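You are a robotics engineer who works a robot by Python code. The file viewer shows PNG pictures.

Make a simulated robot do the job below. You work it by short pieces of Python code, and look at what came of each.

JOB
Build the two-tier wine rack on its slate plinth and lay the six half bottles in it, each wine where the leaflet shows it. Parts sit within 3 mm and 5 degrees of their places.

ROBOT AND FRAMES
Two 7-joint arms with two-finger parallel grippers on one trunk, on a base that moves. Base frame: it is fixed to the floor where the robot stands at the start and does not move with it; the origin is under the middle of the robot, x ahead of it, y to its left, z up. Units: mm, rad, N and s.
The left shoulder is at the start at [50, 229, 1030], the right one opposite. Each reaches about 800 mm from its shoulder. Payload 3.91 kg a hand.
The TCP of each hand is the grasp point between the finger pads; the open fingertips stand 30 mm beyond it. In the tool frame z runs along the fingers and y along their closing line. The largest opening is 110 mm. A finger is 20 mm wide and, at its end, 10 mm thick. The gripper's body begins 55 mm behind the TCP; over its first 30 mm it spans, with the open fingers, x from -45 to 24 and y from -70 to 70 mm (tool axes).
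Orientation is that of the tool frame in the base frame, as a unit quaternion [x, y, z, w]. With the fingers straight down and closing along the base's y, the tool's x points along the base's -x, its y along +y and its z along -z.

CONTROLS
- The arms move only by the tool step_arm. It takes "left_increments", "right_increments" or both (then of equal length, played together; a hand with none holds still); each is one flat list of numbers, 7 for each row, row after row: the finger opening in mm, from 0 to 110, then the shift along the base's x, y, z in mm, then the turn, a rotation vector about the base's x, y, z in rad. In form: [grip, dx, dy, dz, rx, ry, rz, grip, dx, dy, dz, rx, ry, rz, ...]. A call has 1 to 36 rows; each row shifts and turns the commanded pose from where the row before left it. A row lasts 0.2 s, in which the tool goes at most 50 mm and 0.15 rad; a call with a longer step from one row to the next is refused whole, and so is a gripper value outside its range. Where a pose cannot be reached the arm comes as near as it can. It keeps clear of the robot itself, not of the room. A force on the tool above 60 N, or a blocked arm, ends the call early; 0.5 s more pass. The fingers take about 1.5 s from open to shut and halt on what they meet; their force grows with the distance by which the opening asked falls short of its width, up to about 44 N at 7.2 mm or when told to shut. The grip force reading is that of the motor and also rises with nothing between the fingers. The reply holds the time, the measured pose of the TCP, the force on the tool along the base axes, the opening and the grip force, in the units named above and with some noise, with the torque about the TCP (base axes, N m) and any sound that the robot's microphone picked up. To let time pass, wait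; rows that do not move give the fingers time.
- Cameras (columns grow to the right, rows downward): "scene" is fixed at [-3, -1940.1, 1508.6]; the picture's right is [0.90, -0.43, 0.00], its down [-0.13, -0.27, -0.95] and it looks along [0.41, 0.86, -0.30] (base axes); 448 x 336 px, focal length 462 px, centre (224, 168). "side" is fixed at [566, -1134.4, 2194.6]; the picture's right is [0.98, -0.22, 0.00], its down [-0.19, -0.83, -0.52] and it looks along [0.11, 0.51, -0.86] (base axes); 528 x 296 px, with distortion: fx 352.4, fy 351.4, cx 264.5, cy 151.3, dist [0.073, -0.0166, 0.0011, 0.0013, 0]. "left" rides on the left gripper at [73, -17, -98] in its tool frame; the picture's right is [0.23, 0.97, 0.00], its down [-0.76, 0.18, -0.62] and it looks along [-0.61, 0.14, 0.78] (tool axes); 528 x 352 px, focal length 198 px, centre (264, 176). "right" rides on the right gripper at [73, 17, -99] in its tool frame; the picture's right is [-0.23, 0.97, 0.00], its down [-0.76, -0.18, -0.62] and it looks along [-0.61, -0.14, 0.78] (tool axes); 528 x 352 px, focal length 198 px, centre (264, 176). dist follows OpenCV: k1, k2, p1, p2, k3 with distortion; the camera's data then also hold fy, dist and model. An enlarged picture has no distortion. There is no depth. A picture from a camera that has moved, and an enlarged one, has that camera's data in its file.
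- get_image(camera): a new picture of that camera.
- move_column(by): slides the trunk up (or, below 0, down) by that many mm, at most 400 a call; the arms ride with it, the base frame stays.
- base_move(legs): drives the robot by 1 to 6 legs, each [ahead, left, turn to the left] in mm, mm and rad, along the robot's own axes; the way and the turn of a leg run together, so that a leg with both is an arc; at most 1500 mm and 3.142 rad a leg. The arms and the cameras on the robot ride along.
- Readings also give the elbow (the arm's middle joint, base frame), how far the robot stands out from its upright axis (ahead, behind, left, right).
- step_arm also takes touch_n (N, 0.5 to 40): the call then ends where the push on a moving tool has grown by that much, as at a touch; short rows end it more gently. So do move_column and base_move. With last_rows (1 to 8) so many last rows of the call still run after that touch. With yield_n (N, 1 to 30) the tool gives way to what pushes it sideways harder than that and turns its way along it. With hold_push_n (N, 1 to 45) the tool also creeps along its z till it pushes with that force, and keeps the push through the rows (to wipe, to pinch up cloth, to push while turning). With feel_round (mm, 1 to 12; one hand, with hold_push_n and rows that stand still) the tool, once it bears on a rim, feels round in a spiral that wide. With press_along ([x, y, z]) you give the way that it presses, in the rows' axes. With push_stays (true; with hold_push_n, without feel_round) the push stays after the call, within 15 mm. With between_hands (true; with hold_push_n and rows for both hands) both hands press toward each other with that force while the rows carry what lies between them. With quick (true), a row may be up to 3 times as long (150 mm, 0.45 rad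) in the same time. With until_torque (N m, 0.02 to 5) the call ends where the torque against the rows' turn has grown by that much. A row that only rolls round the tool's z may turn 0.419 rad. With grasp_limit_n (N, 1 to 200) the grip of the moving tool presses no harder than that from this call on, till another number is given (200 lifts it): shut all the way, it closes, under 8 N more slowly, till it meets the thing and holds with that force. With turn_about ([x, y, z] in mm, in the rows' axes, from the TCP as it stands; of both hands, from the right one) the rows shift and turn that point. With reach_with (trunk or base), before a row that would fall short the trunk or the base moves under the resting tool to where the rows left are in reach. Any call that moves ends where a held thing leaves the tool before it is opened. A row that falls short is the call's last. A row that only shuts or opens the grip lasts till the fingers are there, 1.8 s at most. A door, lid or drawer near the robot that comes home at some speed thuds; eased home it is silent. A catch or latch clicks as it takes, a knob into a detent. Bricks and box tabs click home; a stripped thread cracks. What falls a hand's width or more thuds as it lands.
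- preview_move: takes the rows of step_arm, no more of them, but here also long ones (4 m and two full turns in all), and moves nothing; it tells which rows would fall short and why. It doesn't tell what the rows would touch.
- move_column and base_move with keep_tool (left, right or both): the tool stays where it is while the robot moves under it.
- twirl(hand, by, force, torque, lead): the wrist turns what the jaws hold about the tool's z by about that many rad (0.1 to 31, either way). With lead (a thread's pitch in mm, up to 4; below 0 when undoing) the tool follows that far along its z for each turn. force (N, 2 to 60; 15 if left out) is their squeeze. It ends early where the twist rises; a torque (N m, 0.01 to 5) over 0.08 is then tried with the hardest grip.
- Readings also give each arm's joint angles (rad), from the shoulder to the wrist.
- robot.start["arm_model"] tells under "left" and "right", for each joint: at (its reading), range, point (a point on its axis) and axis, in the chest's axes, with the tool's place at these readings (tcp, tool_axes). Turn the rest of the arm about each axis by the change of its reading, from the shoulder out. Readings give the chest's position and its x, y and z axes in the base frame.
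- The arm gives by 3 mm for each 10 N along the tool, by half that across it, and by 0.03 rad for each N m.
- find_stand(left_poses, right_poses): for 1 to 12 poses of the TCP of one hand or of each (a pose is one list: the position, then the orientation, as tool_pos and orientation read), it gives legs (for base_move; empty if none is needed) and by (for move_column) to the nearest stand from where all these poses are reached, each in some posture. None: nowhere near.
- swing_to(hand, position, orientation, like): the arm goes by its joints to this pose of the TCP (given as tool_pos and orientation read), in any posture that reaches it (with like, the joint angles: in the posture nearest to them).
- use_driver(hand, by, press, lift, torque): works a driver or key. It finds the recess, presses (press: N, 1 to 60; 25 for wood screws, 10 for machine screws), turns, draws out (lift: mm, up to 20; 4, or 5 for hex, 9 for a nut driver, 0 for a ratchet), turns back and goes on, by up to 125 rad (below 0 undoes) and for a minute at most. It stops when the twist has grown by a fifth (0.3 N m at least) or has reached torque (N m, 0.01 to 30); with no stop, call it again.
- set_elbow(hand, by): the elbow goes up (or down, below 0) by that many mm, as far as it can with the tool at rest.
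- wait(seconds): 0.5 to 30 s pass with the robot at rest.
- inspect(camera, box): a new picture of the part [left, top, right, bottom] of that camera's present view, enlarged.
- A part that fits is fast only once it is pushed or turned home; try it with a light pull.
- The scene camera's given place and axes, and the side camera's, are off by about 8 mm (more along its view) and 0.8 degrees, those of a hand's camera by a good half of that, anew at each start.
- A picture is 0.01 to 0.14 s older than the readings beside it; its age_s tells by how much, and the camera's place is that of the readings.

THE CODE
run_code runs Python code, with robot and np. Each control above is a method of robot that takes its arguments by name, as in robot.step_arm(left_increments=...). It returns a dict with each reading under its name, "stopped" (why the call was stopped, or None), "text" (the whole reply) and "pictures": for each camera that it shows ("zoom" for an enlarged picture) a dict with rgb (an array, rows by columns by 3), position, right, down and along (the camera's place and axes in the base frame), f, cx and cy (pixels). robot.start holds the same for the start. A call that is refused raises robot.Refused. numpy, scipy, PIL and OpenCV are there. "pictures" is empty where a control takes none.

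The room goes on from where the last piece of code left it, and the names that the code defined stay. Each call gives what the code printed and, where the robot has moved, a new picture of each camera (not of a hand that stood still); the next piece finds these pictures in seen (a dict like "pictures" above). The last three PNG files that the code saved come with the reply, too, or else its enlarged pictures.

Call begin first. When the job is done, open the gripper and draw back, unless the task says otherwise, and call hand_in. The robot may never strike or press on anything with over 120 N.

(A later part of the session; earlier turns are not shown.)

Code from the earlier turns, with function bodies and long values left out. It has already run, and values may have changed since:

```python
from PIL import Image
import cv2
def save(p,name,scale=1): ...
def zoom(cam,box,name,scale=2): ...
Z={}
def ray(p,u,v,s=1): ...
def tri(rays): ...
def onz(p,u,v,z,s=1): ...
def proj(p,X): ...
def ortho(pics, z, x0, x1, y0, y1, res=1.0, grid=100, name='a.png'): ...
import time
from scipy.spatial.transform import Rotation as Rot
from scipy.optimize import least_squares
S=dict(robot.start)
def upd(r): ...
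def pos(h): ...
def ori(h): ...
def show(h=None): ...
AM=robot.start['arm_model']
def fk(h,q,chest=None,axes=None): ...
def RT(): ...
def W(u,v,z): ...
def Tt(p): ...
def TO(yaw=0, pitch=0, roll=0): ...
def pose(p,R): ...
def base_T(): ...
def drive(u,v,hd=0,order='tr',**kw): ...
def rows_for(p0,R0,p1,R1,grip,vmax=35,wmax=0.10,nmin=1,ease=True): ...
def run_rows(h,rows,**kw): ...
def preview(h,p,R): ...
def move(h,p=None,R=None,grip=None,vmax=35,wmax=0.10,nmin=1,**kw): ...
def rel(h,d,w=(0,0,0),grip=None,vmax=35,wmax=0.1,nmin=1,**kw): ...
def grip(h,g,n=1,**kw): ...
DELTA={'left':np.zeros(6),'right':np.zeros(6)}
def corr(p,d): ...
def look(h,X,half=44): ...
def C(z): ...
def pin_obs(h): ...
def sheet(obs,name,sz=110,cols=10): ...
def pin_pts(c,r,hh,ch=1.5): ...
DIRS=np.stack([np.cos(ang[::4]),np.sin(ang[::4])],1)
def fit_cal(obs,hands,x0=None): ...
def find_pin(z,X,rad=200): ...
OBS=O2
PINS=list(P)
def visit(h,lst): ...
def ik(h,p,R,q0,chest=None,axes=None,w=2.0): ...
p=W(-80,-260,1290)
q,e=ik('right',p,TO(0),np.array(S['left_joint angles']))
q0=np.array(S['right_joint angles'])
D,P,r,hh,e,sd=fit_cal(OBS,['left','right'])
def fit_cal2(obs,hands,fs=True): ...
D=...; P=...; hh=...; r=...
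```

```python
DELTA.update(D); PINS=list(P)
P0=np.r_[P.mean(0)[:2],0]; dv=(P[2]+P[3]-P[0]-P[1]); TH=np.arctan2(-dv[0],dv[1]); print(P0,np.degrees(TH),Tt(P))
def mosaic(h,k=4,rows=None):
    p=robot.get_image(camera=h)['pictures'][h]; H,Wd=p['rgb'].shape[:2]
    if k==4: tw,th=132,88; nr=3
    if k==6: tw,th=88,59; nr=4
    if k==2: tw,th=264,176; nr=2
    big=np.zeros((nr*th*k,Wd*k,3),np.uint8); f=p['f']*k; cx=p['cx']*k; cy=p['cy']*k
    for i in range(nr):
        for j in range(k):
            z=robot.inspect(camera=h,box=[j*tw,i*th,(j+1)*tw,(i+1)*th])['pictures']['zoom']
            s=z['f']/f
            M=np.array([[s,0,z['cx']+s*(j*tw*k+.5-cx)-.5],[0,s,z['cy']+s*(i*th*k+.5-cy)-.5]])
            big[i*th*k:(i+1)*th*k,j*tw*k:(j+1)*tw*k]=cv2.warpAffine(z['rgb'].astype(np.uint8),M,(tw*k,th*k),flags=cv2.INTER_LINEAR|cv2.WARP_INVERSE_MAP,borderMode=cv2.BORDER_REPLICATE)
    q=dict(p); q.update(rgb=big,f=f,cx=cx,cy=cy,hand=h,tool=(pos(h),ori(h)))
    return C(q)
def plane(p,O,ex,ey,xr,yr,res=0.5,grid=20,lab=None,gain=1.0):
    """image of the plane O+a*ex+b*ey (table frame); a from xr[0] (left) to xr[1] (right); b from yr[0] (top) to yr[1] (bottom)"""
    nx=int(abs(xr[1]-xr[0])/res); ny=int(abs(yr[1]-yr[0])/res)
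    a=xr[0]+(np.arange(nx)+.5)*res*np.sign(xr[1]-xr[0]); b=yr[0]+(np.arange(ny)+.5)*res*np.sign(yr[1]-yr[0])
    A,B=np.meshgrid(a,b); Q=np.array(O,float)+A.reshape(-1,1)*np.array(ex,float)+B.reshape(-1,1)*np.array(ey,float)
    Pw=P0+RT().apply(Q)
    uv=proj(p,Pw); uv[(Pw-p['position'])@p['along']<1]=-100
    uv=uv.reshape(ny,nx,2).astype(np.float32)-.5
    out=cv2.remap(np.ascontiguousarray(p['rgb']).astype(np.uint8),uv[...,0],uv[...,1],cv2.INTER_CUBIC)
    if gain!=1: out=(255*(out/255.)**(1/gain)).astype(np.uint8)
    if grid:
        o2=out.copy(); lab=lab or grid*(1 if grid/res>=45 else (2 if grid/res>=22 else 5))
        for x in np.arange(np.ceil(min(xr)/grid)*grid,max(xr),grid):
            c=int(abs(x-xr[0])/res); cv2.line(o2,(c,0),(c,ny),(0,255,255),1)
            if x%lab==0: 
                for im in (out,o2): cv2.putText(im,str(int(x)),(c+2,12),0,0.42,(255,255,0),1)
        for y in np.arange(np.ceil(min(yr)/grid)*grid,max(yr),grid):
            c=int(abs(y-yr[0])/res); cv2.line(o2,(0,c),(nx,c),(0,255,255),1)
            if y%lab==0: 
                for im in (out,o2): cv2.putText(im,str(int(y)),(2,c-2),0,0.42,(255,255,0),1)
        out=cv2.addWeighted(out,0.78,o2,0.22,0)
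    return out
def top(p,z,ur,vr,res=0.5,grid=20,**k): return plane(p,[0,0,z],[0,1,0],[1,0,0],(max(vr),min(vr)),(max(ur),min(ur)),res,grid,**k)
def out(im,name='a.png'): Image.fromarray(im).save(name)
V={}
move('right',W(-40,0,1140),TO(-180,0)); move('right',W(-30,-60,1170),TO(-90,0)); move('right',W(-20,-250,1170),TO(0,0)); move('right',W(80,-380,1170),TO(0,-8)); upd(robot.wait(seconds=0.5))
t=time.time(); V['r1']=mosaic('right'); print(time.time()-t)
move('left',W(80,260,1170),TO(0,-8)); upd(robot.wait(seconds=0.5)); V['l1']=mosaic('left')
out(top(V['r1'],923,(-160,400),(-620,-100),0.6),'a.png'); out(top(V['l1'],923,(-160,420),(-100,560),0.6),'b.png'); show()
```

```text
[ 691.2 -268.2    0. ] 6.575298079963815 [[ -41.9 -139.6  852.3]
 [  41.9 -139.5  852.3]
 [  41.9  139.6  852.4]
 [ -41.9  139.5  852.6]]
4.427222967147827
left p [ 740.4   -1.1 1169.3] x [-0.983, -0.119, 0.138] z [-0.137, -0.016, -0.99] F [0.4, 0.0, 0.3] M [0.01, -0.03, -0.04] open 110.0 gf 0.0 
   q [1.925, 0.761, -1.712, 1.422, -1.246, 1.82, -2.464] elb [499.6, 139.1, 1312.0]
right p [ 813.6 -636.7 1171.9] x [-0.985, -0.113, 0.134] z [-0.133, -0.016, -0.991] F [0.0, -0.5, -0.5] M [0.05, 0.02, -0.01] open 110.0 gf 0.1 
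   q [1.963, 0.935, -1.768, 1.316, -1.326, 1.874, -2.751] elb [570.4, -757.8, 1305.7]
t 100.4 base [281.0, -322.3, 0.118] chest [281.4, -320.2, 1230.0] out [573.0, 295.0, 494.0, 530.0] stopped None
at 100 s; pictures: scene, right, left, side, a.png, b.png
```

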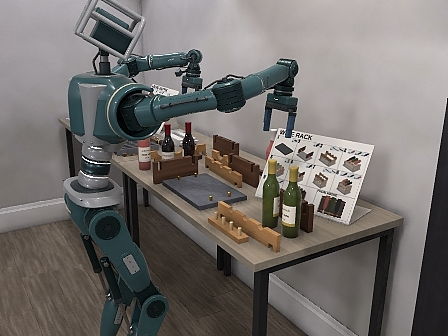

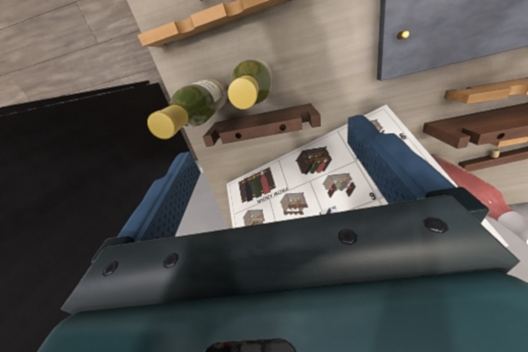

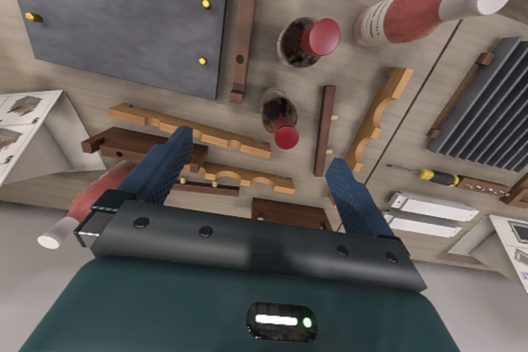

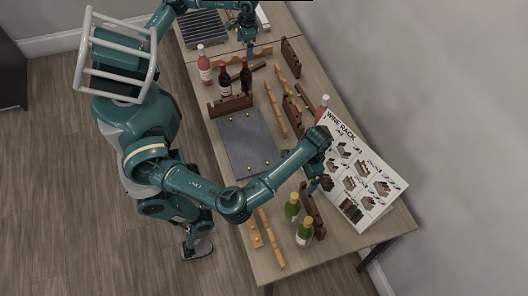

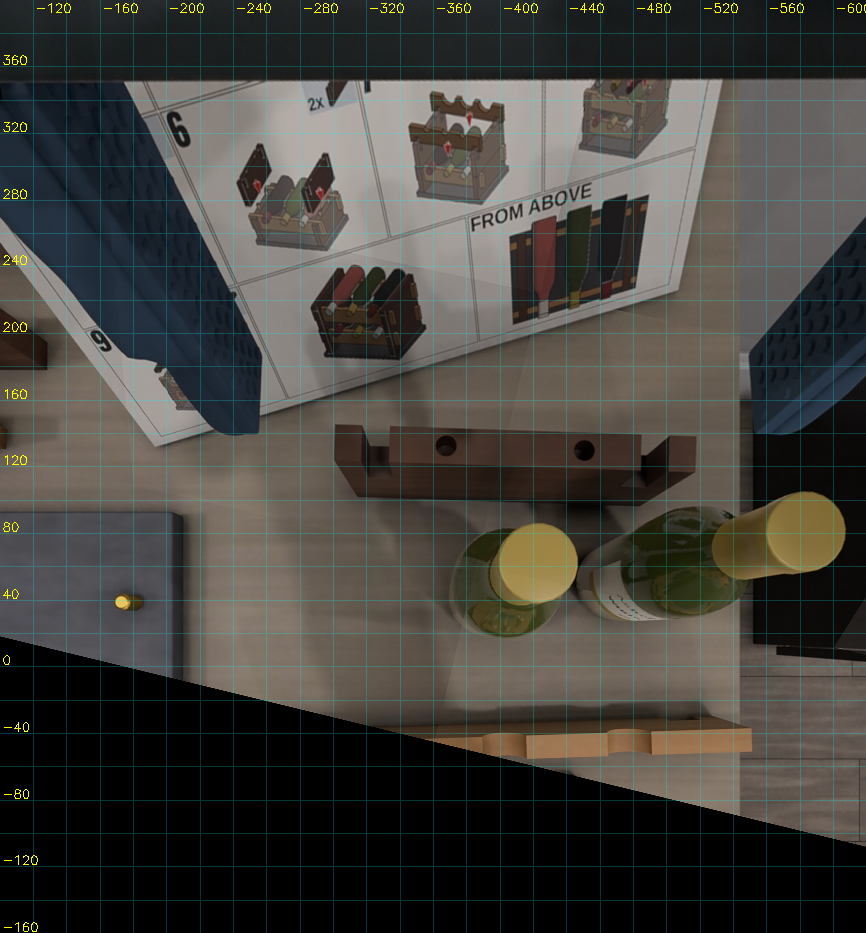

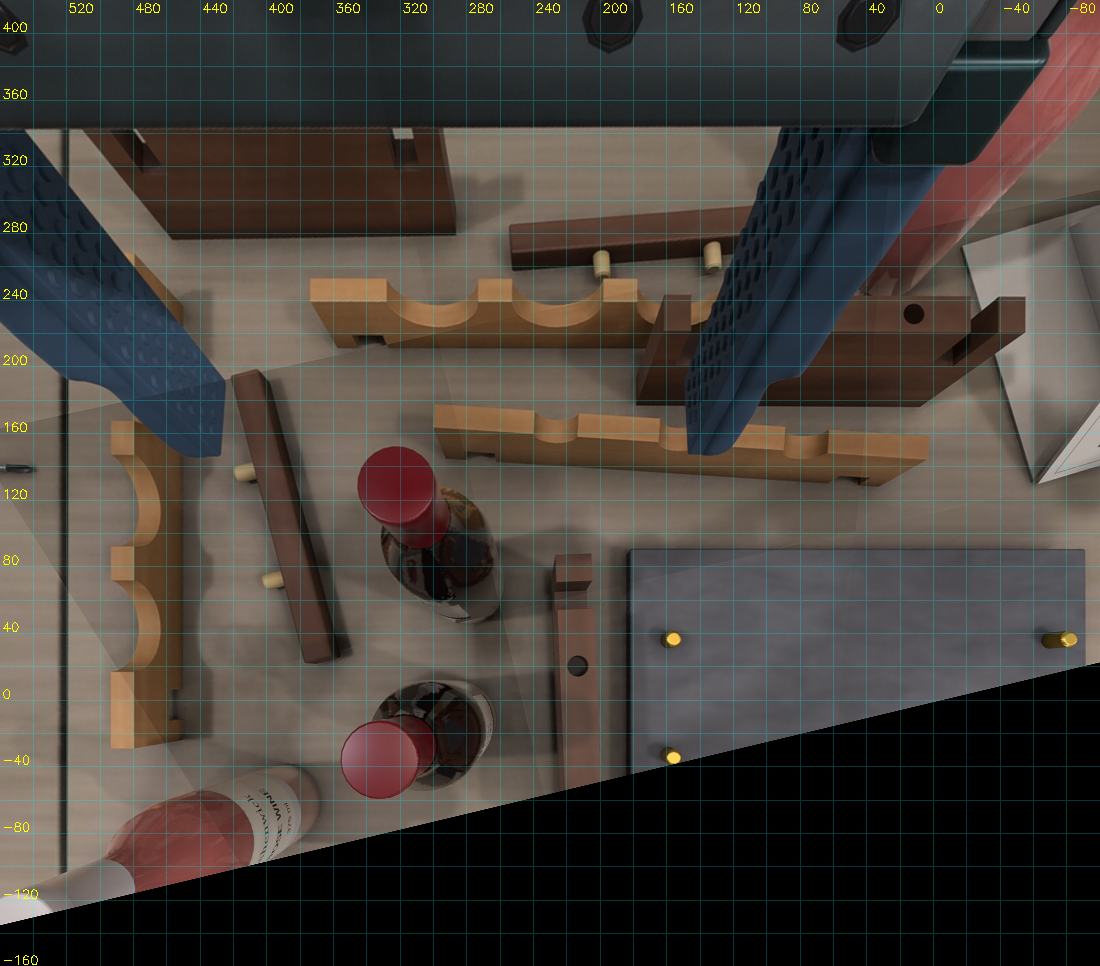

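```python
move('right',W(170,-440,1140),TO(0,5)); upd(robot.wait(seconds=0.5)); V['r2']=mosaic('right',6)
im=V['r2']['rgb'][::-1,::-1]; out(cv2.resize(im,None,fx=0.45,fy=0.45,interpolation=cv2.INTER_AREA),'a.png')
move('left',W(190,200,1170),TO(0,0)); upd(robot.wait(seconds=0.5)); V['l2']=mosaic('left')
out(top(V['l2'],923,(80,460),(-140,560),0.6),'b.png'); show()
```

```text
off by [-10.9   4.    3.9] 1.53 deg
left p [ 856.5  -49.6 1169.8] x [-0.995, -0.104, 0.002] z [-0.002, 0.002, -1.0] F [-0.9, -0.2, 0.3] M [0.01, -0.01, -0.05] open 110.0 gf 0.0 
   q [1.854, 0.375, -1.695, 0.873, -1.36, 1.73, -2.656] elb [574.2, 42.9, 1309.9]
right p [ 900.2 -681.1 1143.2] x [-0.991, -0.114, -0.066] z [0.066, 0.008, -0.998] F [-0.2, 0.8, -0.1] M [0.01, -0.01, -0.01] open 110.0 gf 0.1 
   q [1.791, 0.853, -1.611, 0.979, -1.529, 1.689, -3.011] elb [595.0, -736.4, 1277.9]
t 104.2 base [281.0, -322.3, 0.118] chest [281.6, -320.0, 1230.3] out [650.0, 295.0, 389.0, 509.0] stopped None
at 104 s; pictures: scene, right, left, side, a.png, b.png
```

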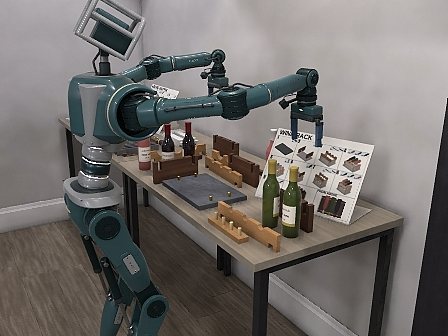

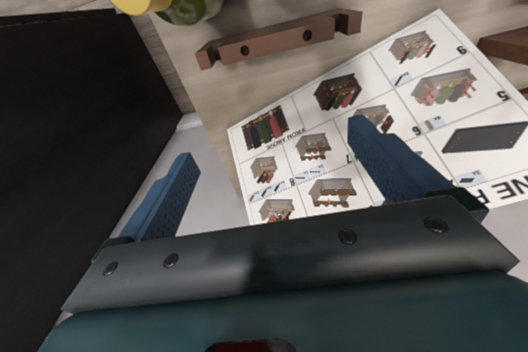

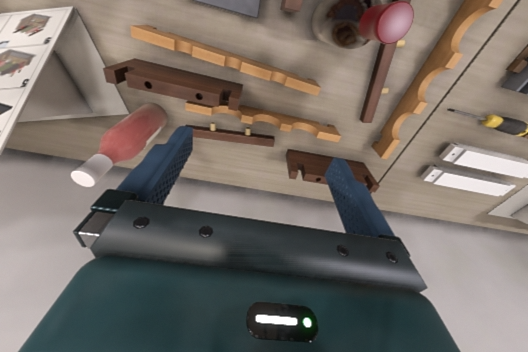

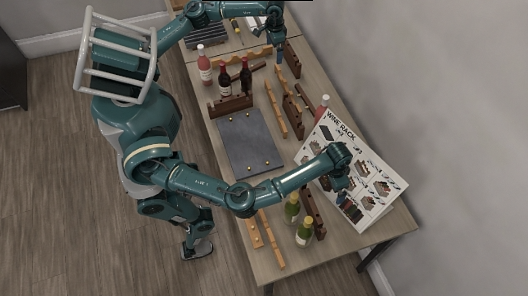

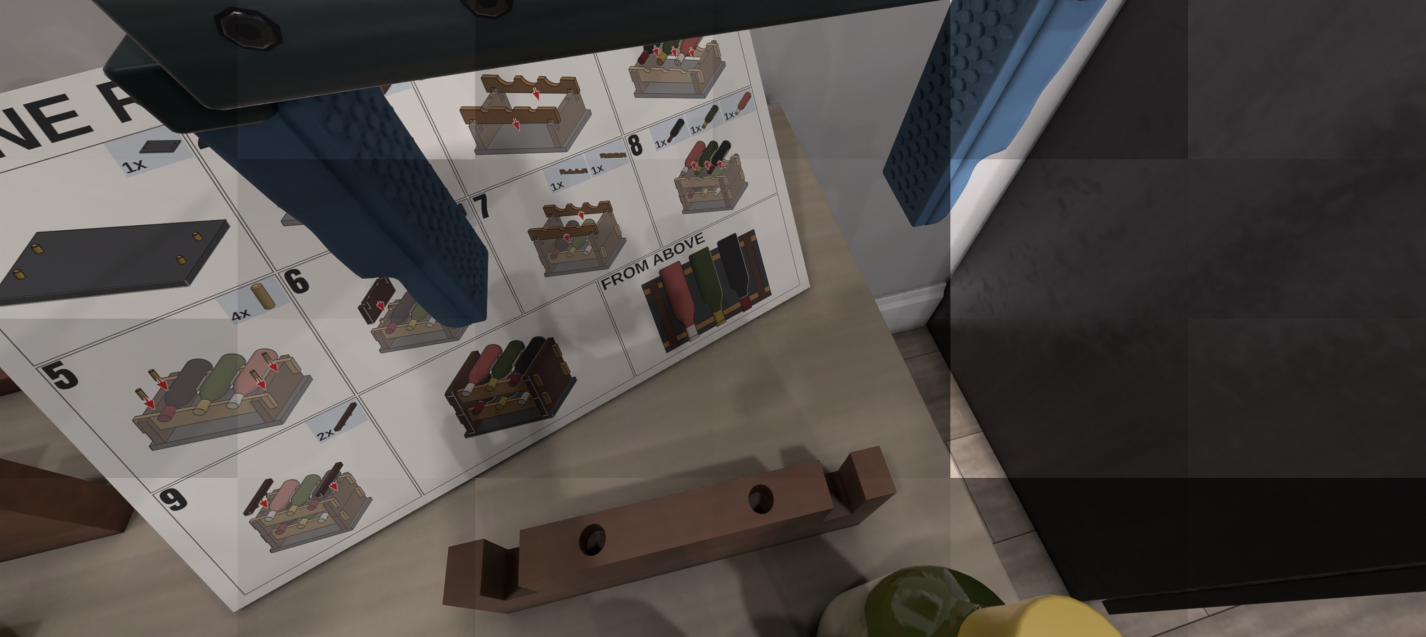

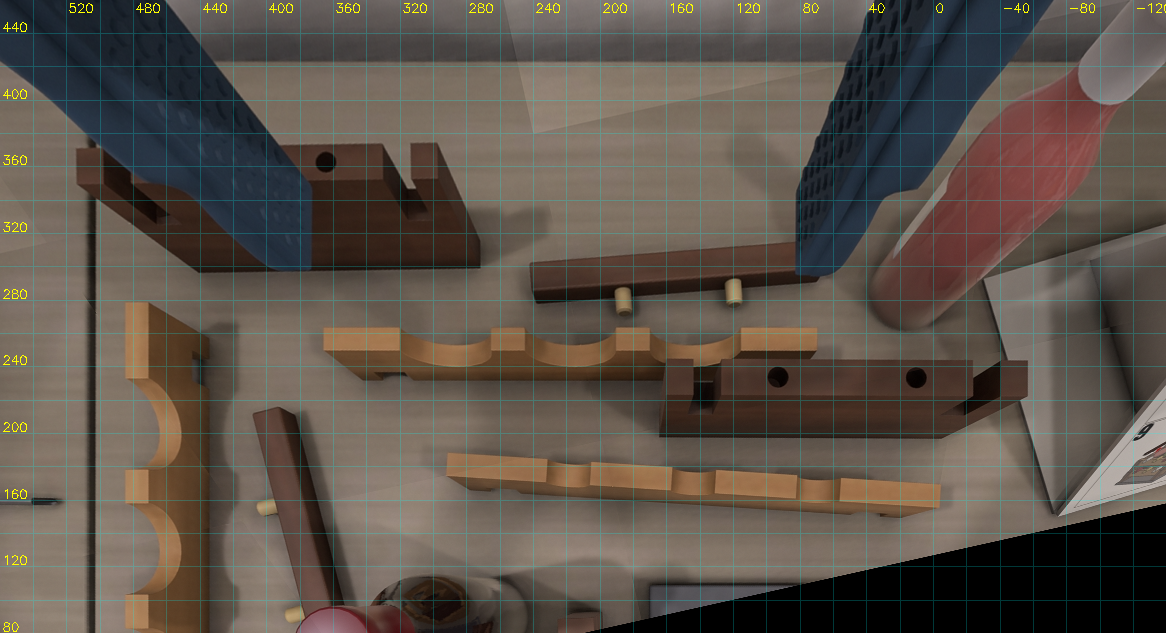

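```python
_move=move
class Short(Exception): pass
def move(h,p=None,R=None,check=True,**kw):
    if check:
        t=preview(h,pos(h) if p is None else p,ori(h) if R is None else R)
        if 'every row is in reach' not in t: raise Short(t)
    return _move(h,p,R,**kw)
z=robot.inspect(camera='right',box=[222,95,310,154])['pictures']['zoom']; Z['lf']=z
im=z['rgb'][::-1,::-1]; out(cv2.resize(np.ascontiguousarray(im),None,fx=2.5,fy=2.5,interpolation=cv2.INTER_CUBIC),'a.png')
Z['lf2']=zoom('scene',[300,178,360,223],'b.png',2.5)
```

```text
at 104 s; pictures: a.png, b.png
```

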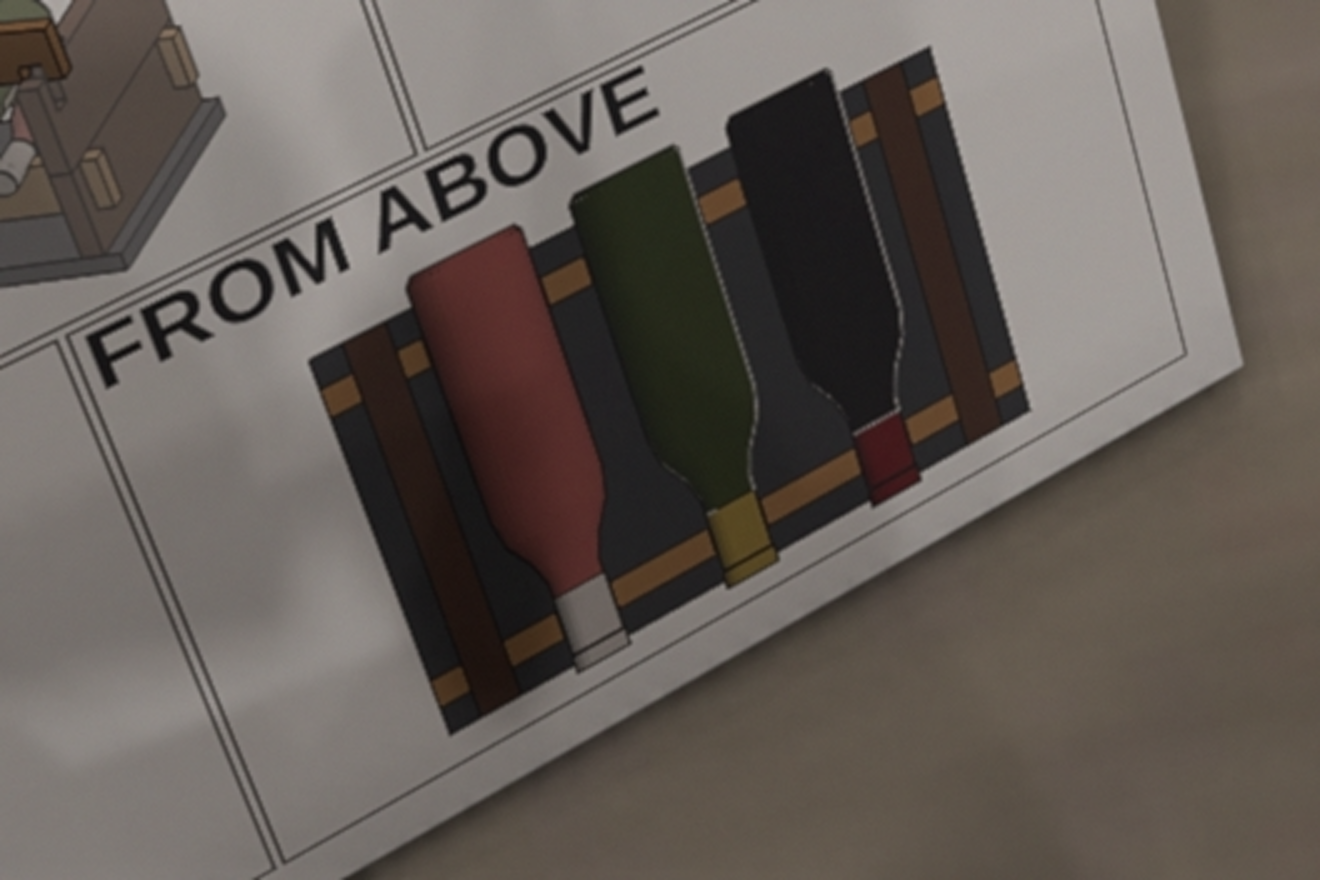

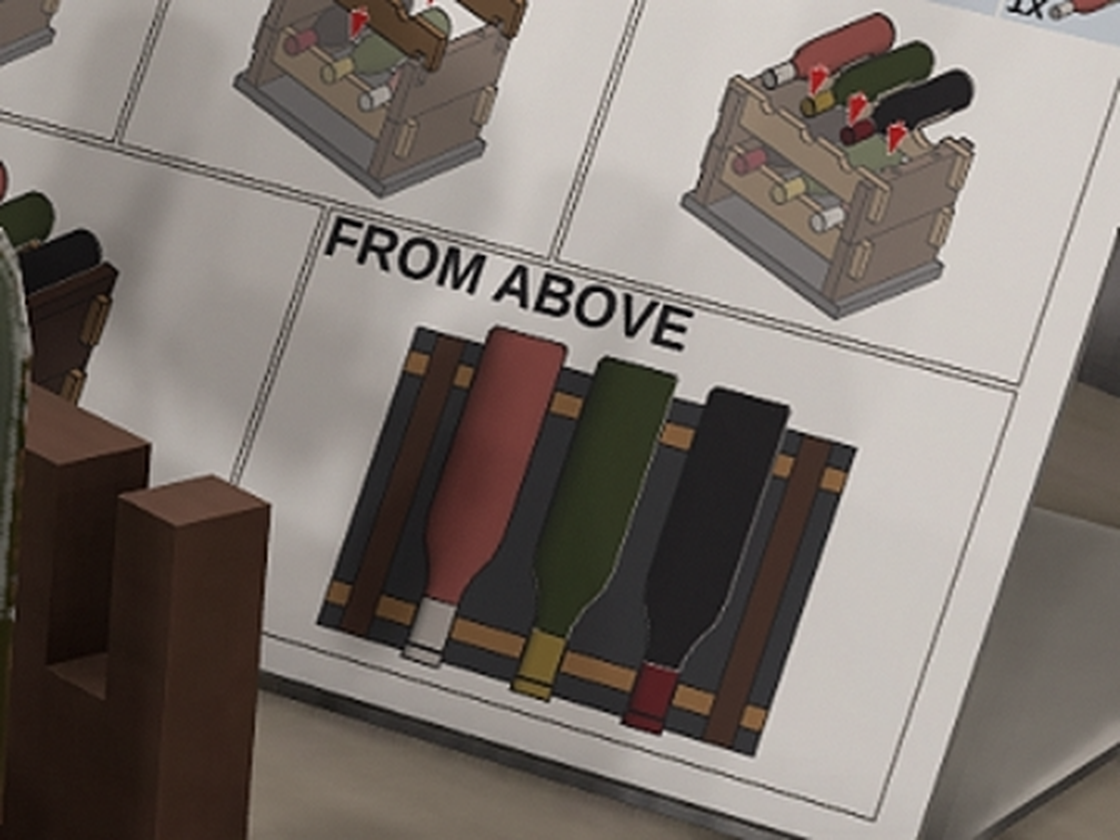

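```python
move('right',W(-10,-380,1170),TO(-10,-5)); upd(robot.wait(seconds=0.5)); V['r3']=mosaic('right')
move('left',W(-10,230,1150),TO(0,0)); upd(robot.wait(seconds=0.5)); V['l3']=mosaic('left')
out(top(V['l3'],843.4,(-140,140),(-200,260),0.4,grid=10),'a.png')
out(top(V['r3'],880,(-150,160),(-620,-180),0.4,grid=10),'b.png')
def rect(z,src,flip,L=330,Dp=216,s=3):
    im=z['rgb'][::-1,::-1] if flip else z['rgb']
    im=cv2.resize(np.ascontiguousarray(im),None,fx=2.5,fy=2.5,interpolation=cv2.INTER_CUBIC)
    dst=np.float32([[20,30],[20+L,30],[20+L,30+Dp],[20,30+Dp]])*s
    o=cv2.warpPerspective(im,cv2.getPerspectiveTransform(np.float32(src),dst),(int((L+40)*s),int((Dp+60)*s)),flags=cv2.INTER_CUBIC)
    return (255*(o/255.)**0.7).astype(np.uint8)
out(rect(Z['lf'],[[309,359],[931,46],[1030,409],[450,736]],True),'c.png')
```

```text
off by [2.1 1.1 2.5] 0.31 deg
at 109 s; pictures: scene, right, left, side, a.png, b.png, c.png
```

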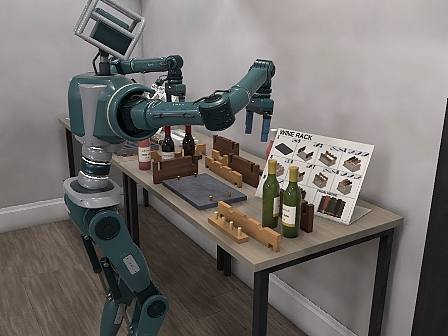

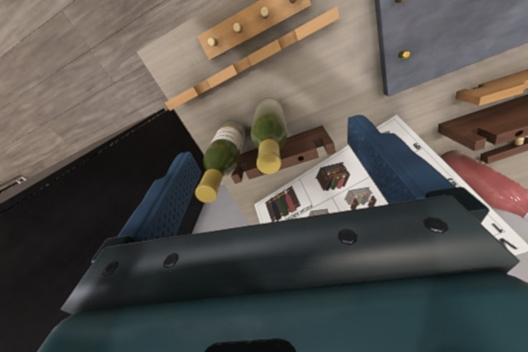

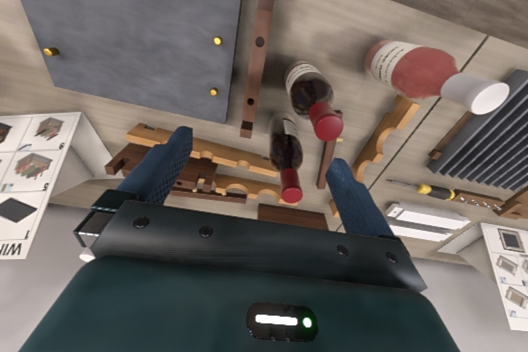

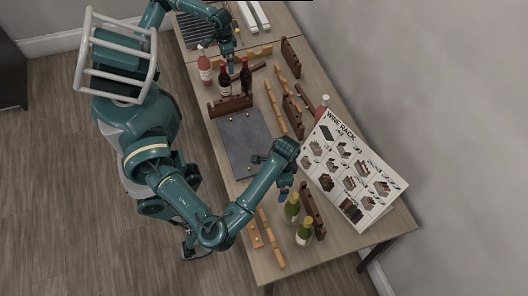

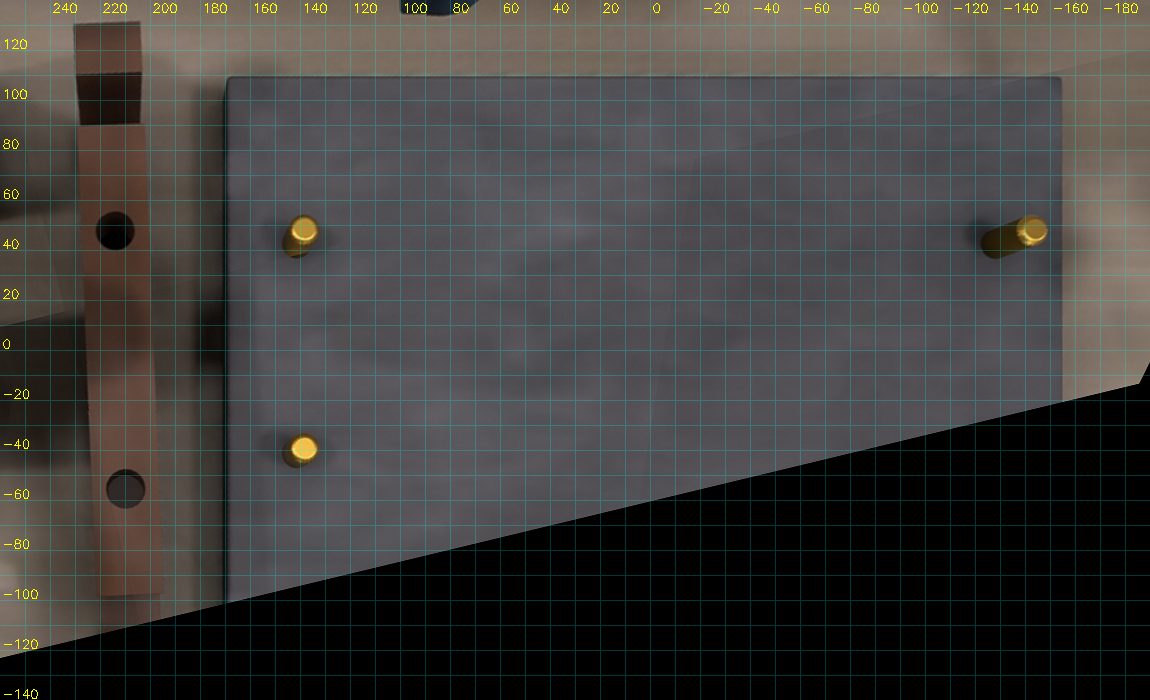

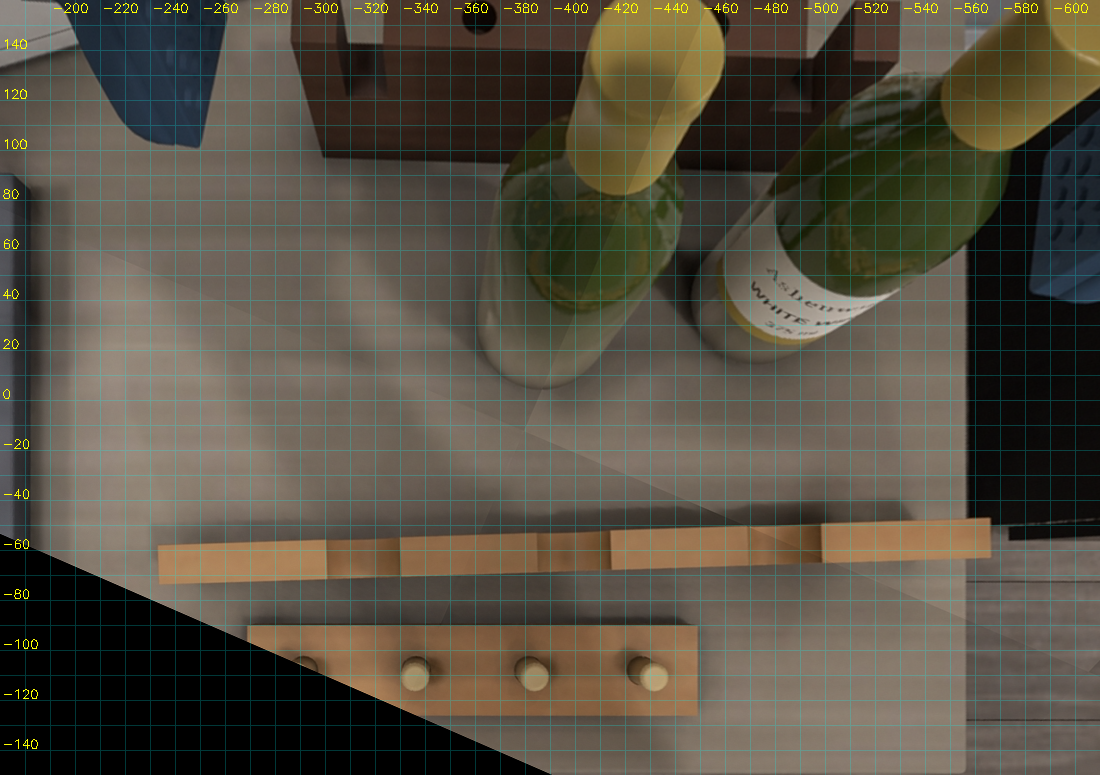

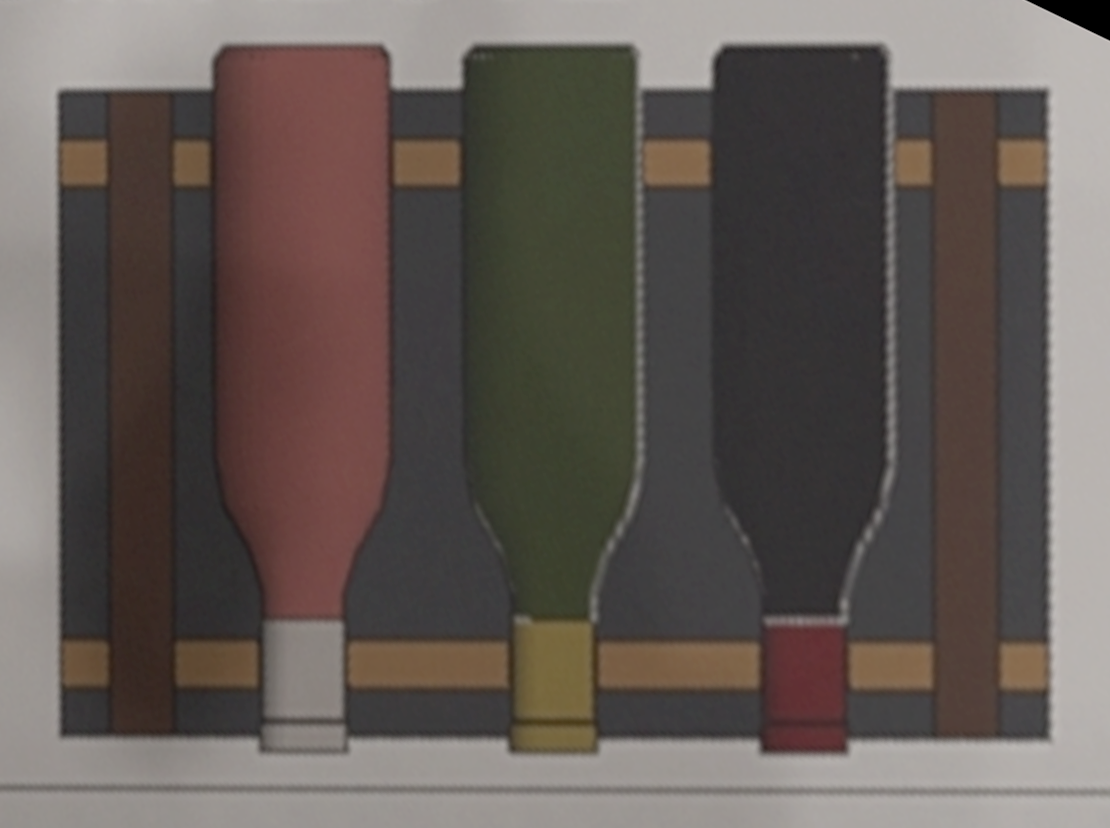

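```python
def trip(*obs):
    rays=[]
    for k,z,u,v in obs:
        o=V[k]['position']; d=W(u,v,z)-o; rays.append((o,d/np.linalg.norm(d)))
    x,res=tri(rays); return Tt(x).round(1),np.round(res,1)
A=lambda x,y:('l1',923,420-y*.6,560-x*.6)
B=lambda x,y:('l2',923,460-y*.6,560-x*.6)
print('C hole2',trip(A(913,314),B(916,378)))
print('C corner',trip(A(1025,297),B(1027,361)),trip(A(664,295),B(666,359)))
print('C bottom',trip(A(636,405),B(659,436)),trip(A(920,406),B(941,438)))
print('B bottom',trip(A(456,234),B(480,268)),trip(A(172,240),B(199,272)))
print('B2 top',trip(A(310,279),B(323,327)),trip(A(310,302),B(323,350)),trip(A(387,279),B(400,327)))
print('N1 top',trip(A(434,405),B(447,453)),trip(A(928,435),B(940,485)),trip(A(433,427),B(446,475)))
print('cap2',trip(A(510,225),B(530,263)))
print('cap1',trip(A(231,376),B(253,413)))
for k in V: print(k,Tt(V[k]['position']))
ims=[top(V[k],920,(120,400),(-80,560),0.55) for k in ['l1','l2']]; out(np.vstack(ims),'a.png')
```

```text
C hole2 (array([236.1,   7.1, 915.4]), array([0.3, 0.3]))
C corner (array([246.1, -60.6, 916.2]), array([0.1, 0.1])) (array([247.3, 160.1, 916.2]), array([0.1, 0.1]))
C bottom (array([227. , 159.8, 813.5]), array([0.1, 0.1])) (array([224.6, -60.2, 816.8]), array([0., 0.]))
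B bottom (array([356.6, 299.6, 818.7]), array([0.3, 0.3])) (array([357.5, 523.8, 811.2]), array([0.2, 0.2]))
B2 top (array([286.3, 392.9, 872.5]), array([0.1, 0.1])) (array([270.5, 392.8, 872.7]), array([0.1, 0.1])) (array([286.5, 340.2, 872.1]), array([0.1, 0.1]))
N1 top (array([199.9, 307.9, 872.7]), array([0., 0.])) (array([177.3, -27.3, 877.4]), array([0.6, 0.6])) (array([184.8, 308.5, 872.8]), array([0., 0.]))
cap2 (array([350.5, 257.4, 836.3]), array([0., 0.]))
cap1 (array([238.8, 465.7, 834.8]), array([0.1, 0.1]))
r1 [  23.2 -364.7 1274. ]
l1 [  12.5  240.  1283.9]
r2 [  83.5 -419.4 1232.1]
l2 [ 106.5  179.7 1274.4]
r3 [ -67.1 -354.3 1270.7]
l3 [ -89.8  210.6 1253.1]
at 109 s; pictures: a.png
```

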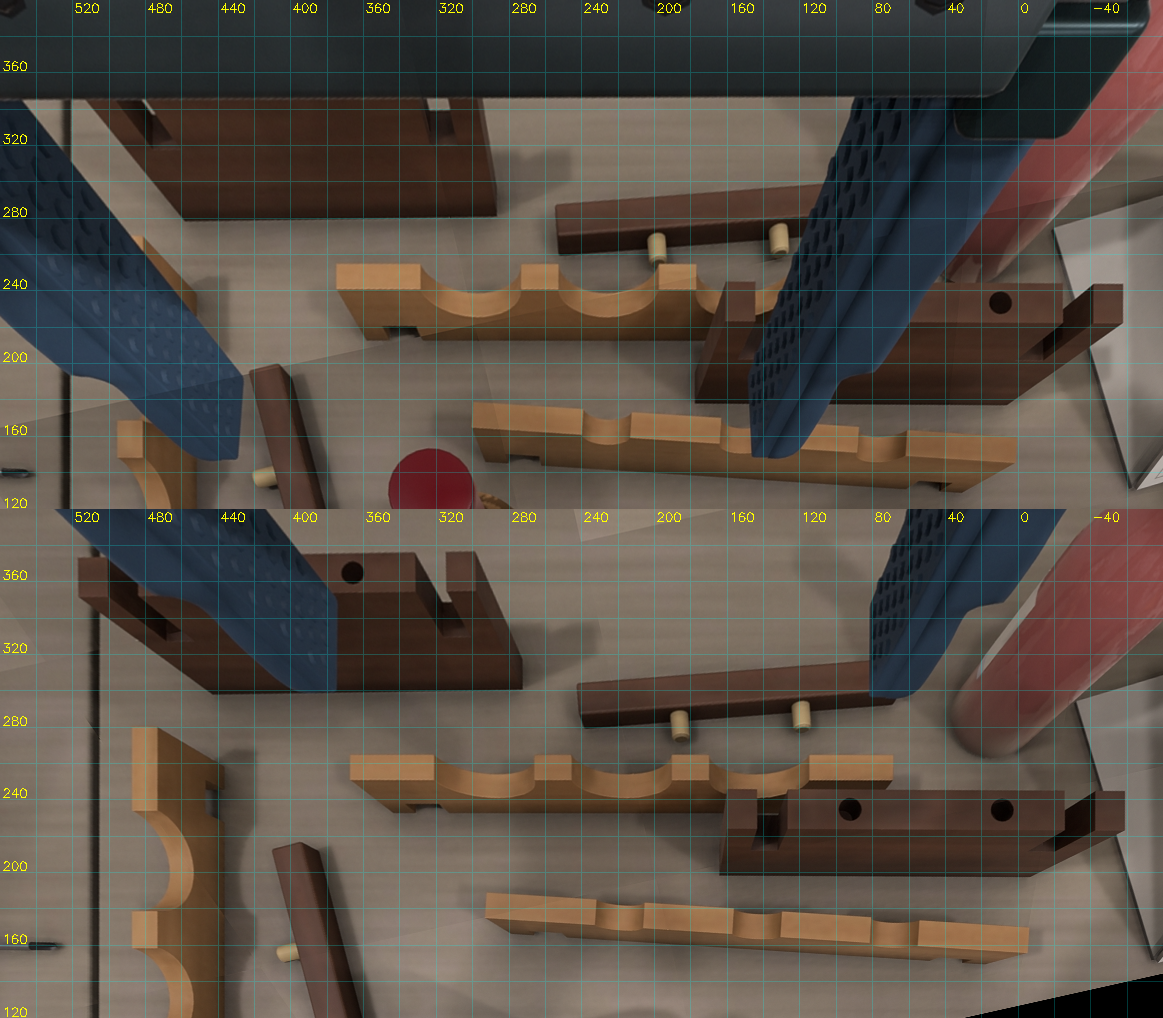

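```python
move('right',W(-60,-260,1230),TO(0,0))
move('left',W(0,0,1130),TO(0,0),grip=30); move('left',W(0,0,890),TO(0,0))
z0=pos('left')[2]
r=rel('left',[0,0,-30],vmax=2,touch_n=3); print(r['text'][:300]); 
r=upd(robot.wait(seconds=0.6)); show('left')
V['f1']=mosaic('left',4)
Z['g1']=look('scene',pos('left')+[0,0,60],half=37); save(Z['g1'],'a.png',2.5)
Z['g2']=look('side',pos('left')+[0,0,60],half=44); save(Z['g2'],'b.png',2)
move('left',W(0,0,1000),TO(0,0))
```

```text
off by [-1.5 -1.3 -5.1] 0.44 deg
  off by [ 2.9  2.9 -1.6] 0.4 deg
STOPPED stopped in row 12 (left hand): the force on the tool changed by as much as was asked; the commanded pose now lies on the row's line, as far along as the tool got
time: 117.5
left_tool_pos: [688.2, -269.9, 872.7]
left_orientation: [-0.054, 0.999, -0.003, 0.001]
left_contact_force: [-0.3, -0.5, 0.7]
left_moment: [0.04, 0.0, 0.03]
left_opening: 29.8
left_finger_force: 0.0
left_joint angles: [1.492, 0.183, -2.012, 1.587, -1.665, 1.114, -1.709]
left_elbow: [602.6
left p [ 688.2 -269.9  872.7] x [-0.994, -0.108, -0.002] z [0.002, -0.006, -1.0] F [0.0, -0.7, -0.8] M [-0.01, 0.02, -0.03] open 29.8 gf 0.1 
   q [1.492, 0.183, -2.012, 1.588, -1.665, 1.114, -1.709] elb [601.6, -11.8, 1196.5]
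t 118.1 base [281.0, -322.3, 0.118] chest [280.1, -320.6, 1228.8] out [456.0, 295.0, 332.0, 556.0] stopped None
  off by [ 1.9  0.2 -3.7] 0.38 deg
at 119 s; pictures: scene, right, left, side, a.png, b.png
```

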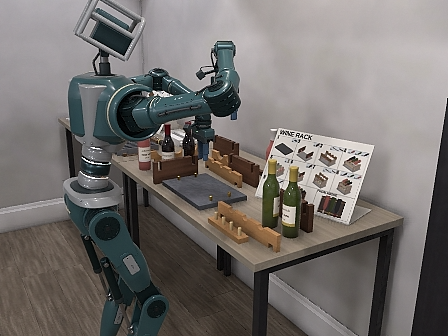

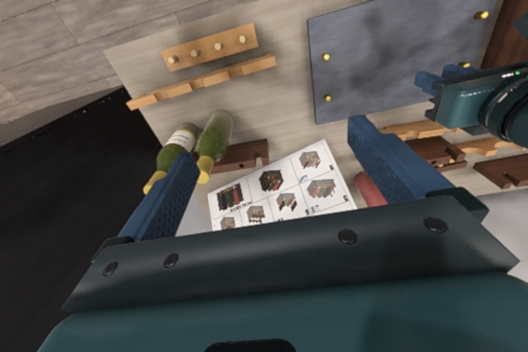

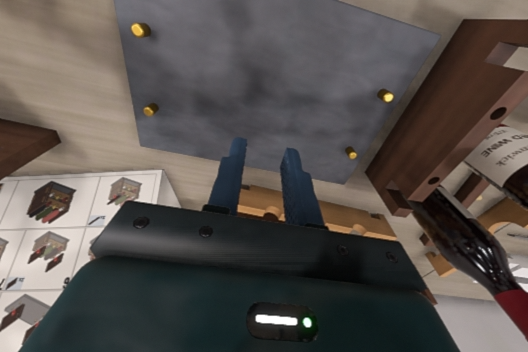

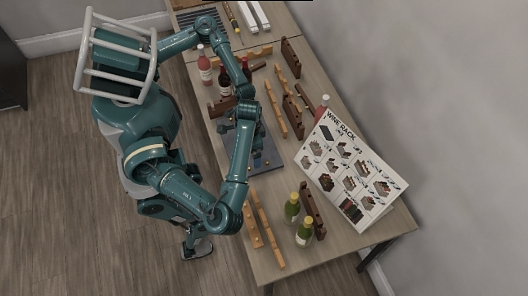

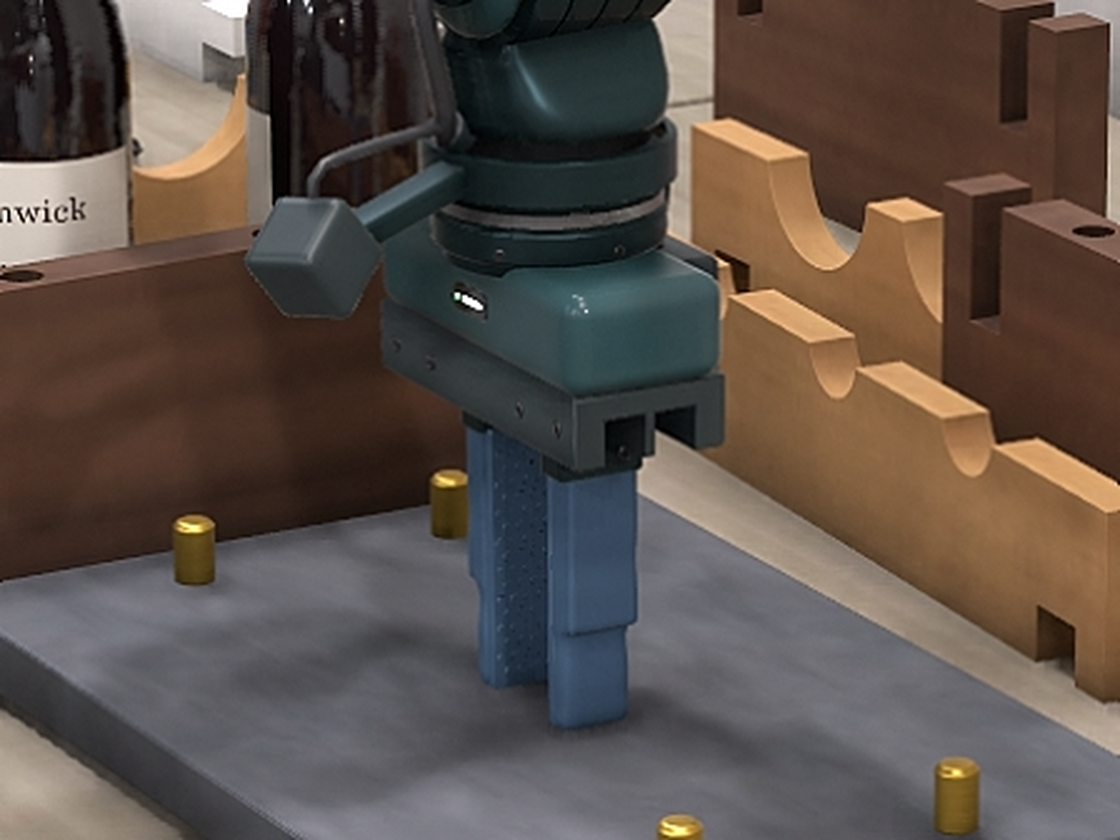

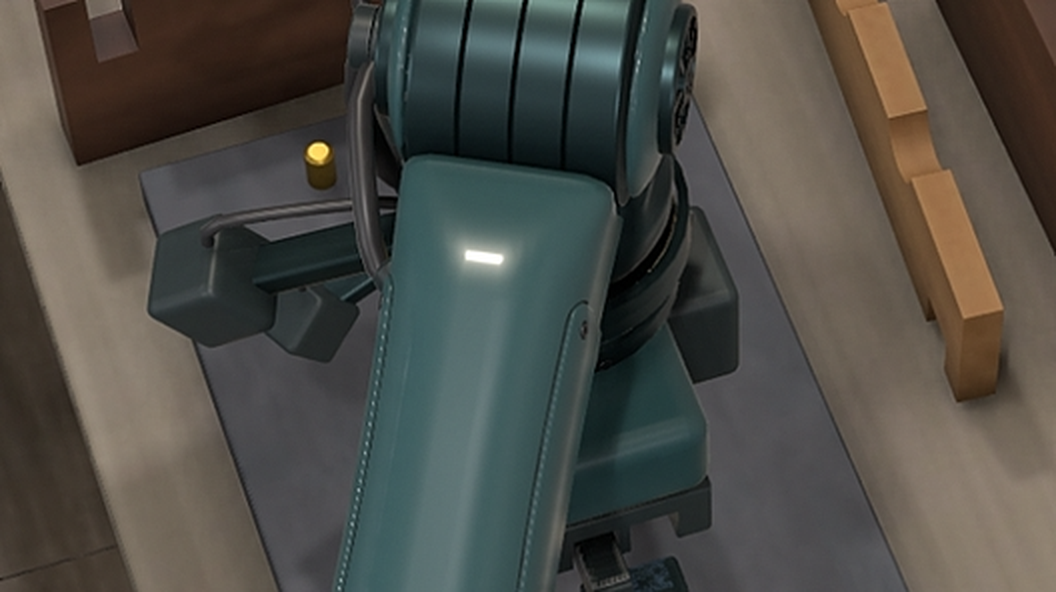

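```python
def toolview(p,O,ex,ey,xr,yr,res=0.15,grid=5,**k):
    tp,tR=p['tool']; Ri=RT().inv()
    return plane(p,Tt(tp+tR.apply(O)),Ri.apply(tR.apply(ex)),Ri.apply(tR.apply(ey)),xr,yr,res,grid,**k)
def toolpose_from_cam(p,h):
    # tool pose that belongs to the camera data of a raw picture
    R=np.array([p['right'],p['down'],p['along']]).T
    return R
def servo(h,p,R=None,tol=0.6,n=4,**kw):
    R=ori(h) if R is None else R
    move(h,p,R,**kw)
    for i in range(n):
        upd(robot.wait(seconds=0.5))
        e=np.array(p)-pos(h); w=(R*ori(h).inv()).as_rotvec()
        if np.linalg.norm(e)<tol and np.linalg.norm(w)<0.0035: break
        if np.linalg.norm(e)>15: print('servo: large error',e); break
        rel(h,e,w)
    return Tt(pos(h))
print(servo('left',W(0,0,1000),TO(0,0)))
V['f1']=mosaic('left',4)
upd(robot.wait(seconds=0.5))
grip('right',30); upd(robot.wait(seconds=1)); V['f2']=mosaic('right',4); print(S['left_opening'],S['right_opening'])
out(np.hstack([toolview(V[k],[10,0,0],[0,1,0],[0,0,1],(-45,45),(-60,40),gain=1.8) for k in ['f1','f2']]),'a.png')
```

```text
[  -1.5    0.3 1000.5]
29.8 30.0
at 127 s; pictures: scene, right, left, side, a.png
```

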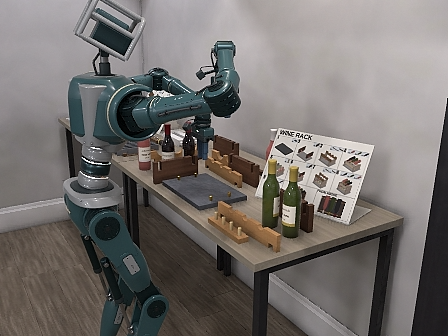

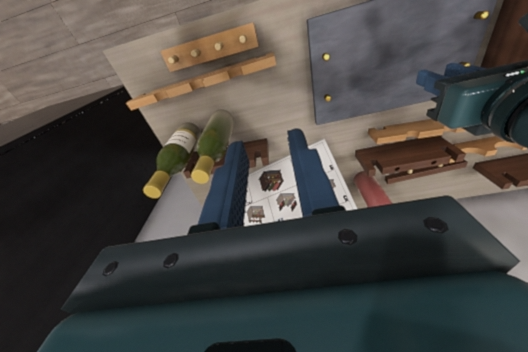

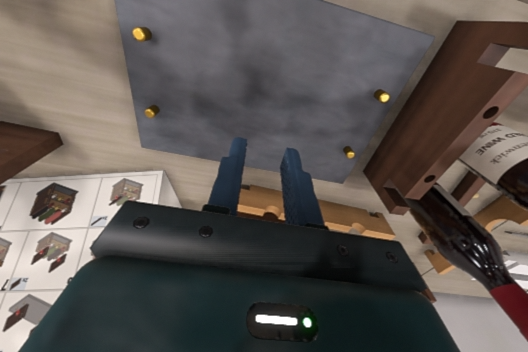

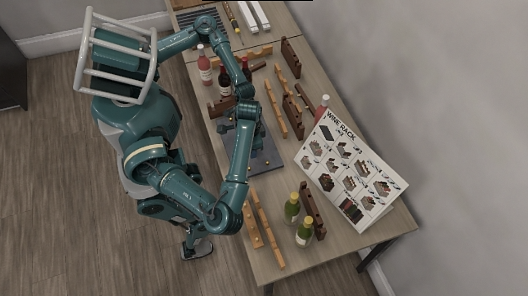

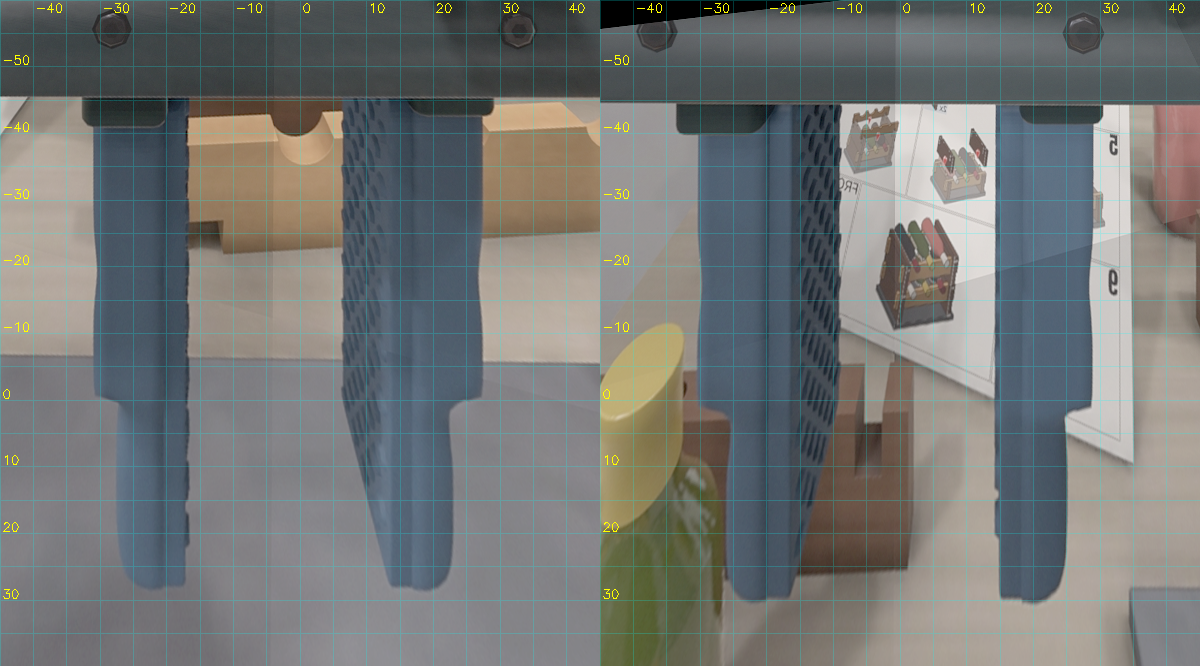

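```python
ims=[]
for k in ['l3','r3']:
    ims.append(np.hstack([toolview(V[k],[10,0,0],[0,1,0],[0,0,1],xr,(-10,40),res=0.1,gain=1.8) for xr in [(-80,-30),(30,80)]]))
out(np.vstack(ims),'a.png')
for k in V:
    tp,tR=V[k]['tool']; print(k,tR.inv().apply(V[k]['position']-tp),tR.inv().apply(V[k]['along']).round(4).tolist())
```

```text
r1 [ 69.5  15.3 -93.6] [-0.6019, -0.1451, 0.7853]
l1 [  82.2  -19.4 -104.3] [-0.6075, 0.1358, 0.7826]
r2 [ 71.4  13.8 -93.7] [-0.6043, -0.1442, 0.7836]
l2 [  82.7  -19.3 -104.5] [-0.6081, 0.1391, 0.7816]
r3 [ 71.7  13.6 -92. ] [-0.6033, -0.1451, 0.7842]
l3 [  81.2  -17.7 -104.3] [-0.6082, 0.137, 0.7819]
f1 [  82.1  -20.4 -104.5] [-0.6098, 0.1376, 0.7805]
f2 [ 70.8  14.  -93.6] [-0.6036, -0.1469, 0.7837]
at 127 s; pictures: a.png
```

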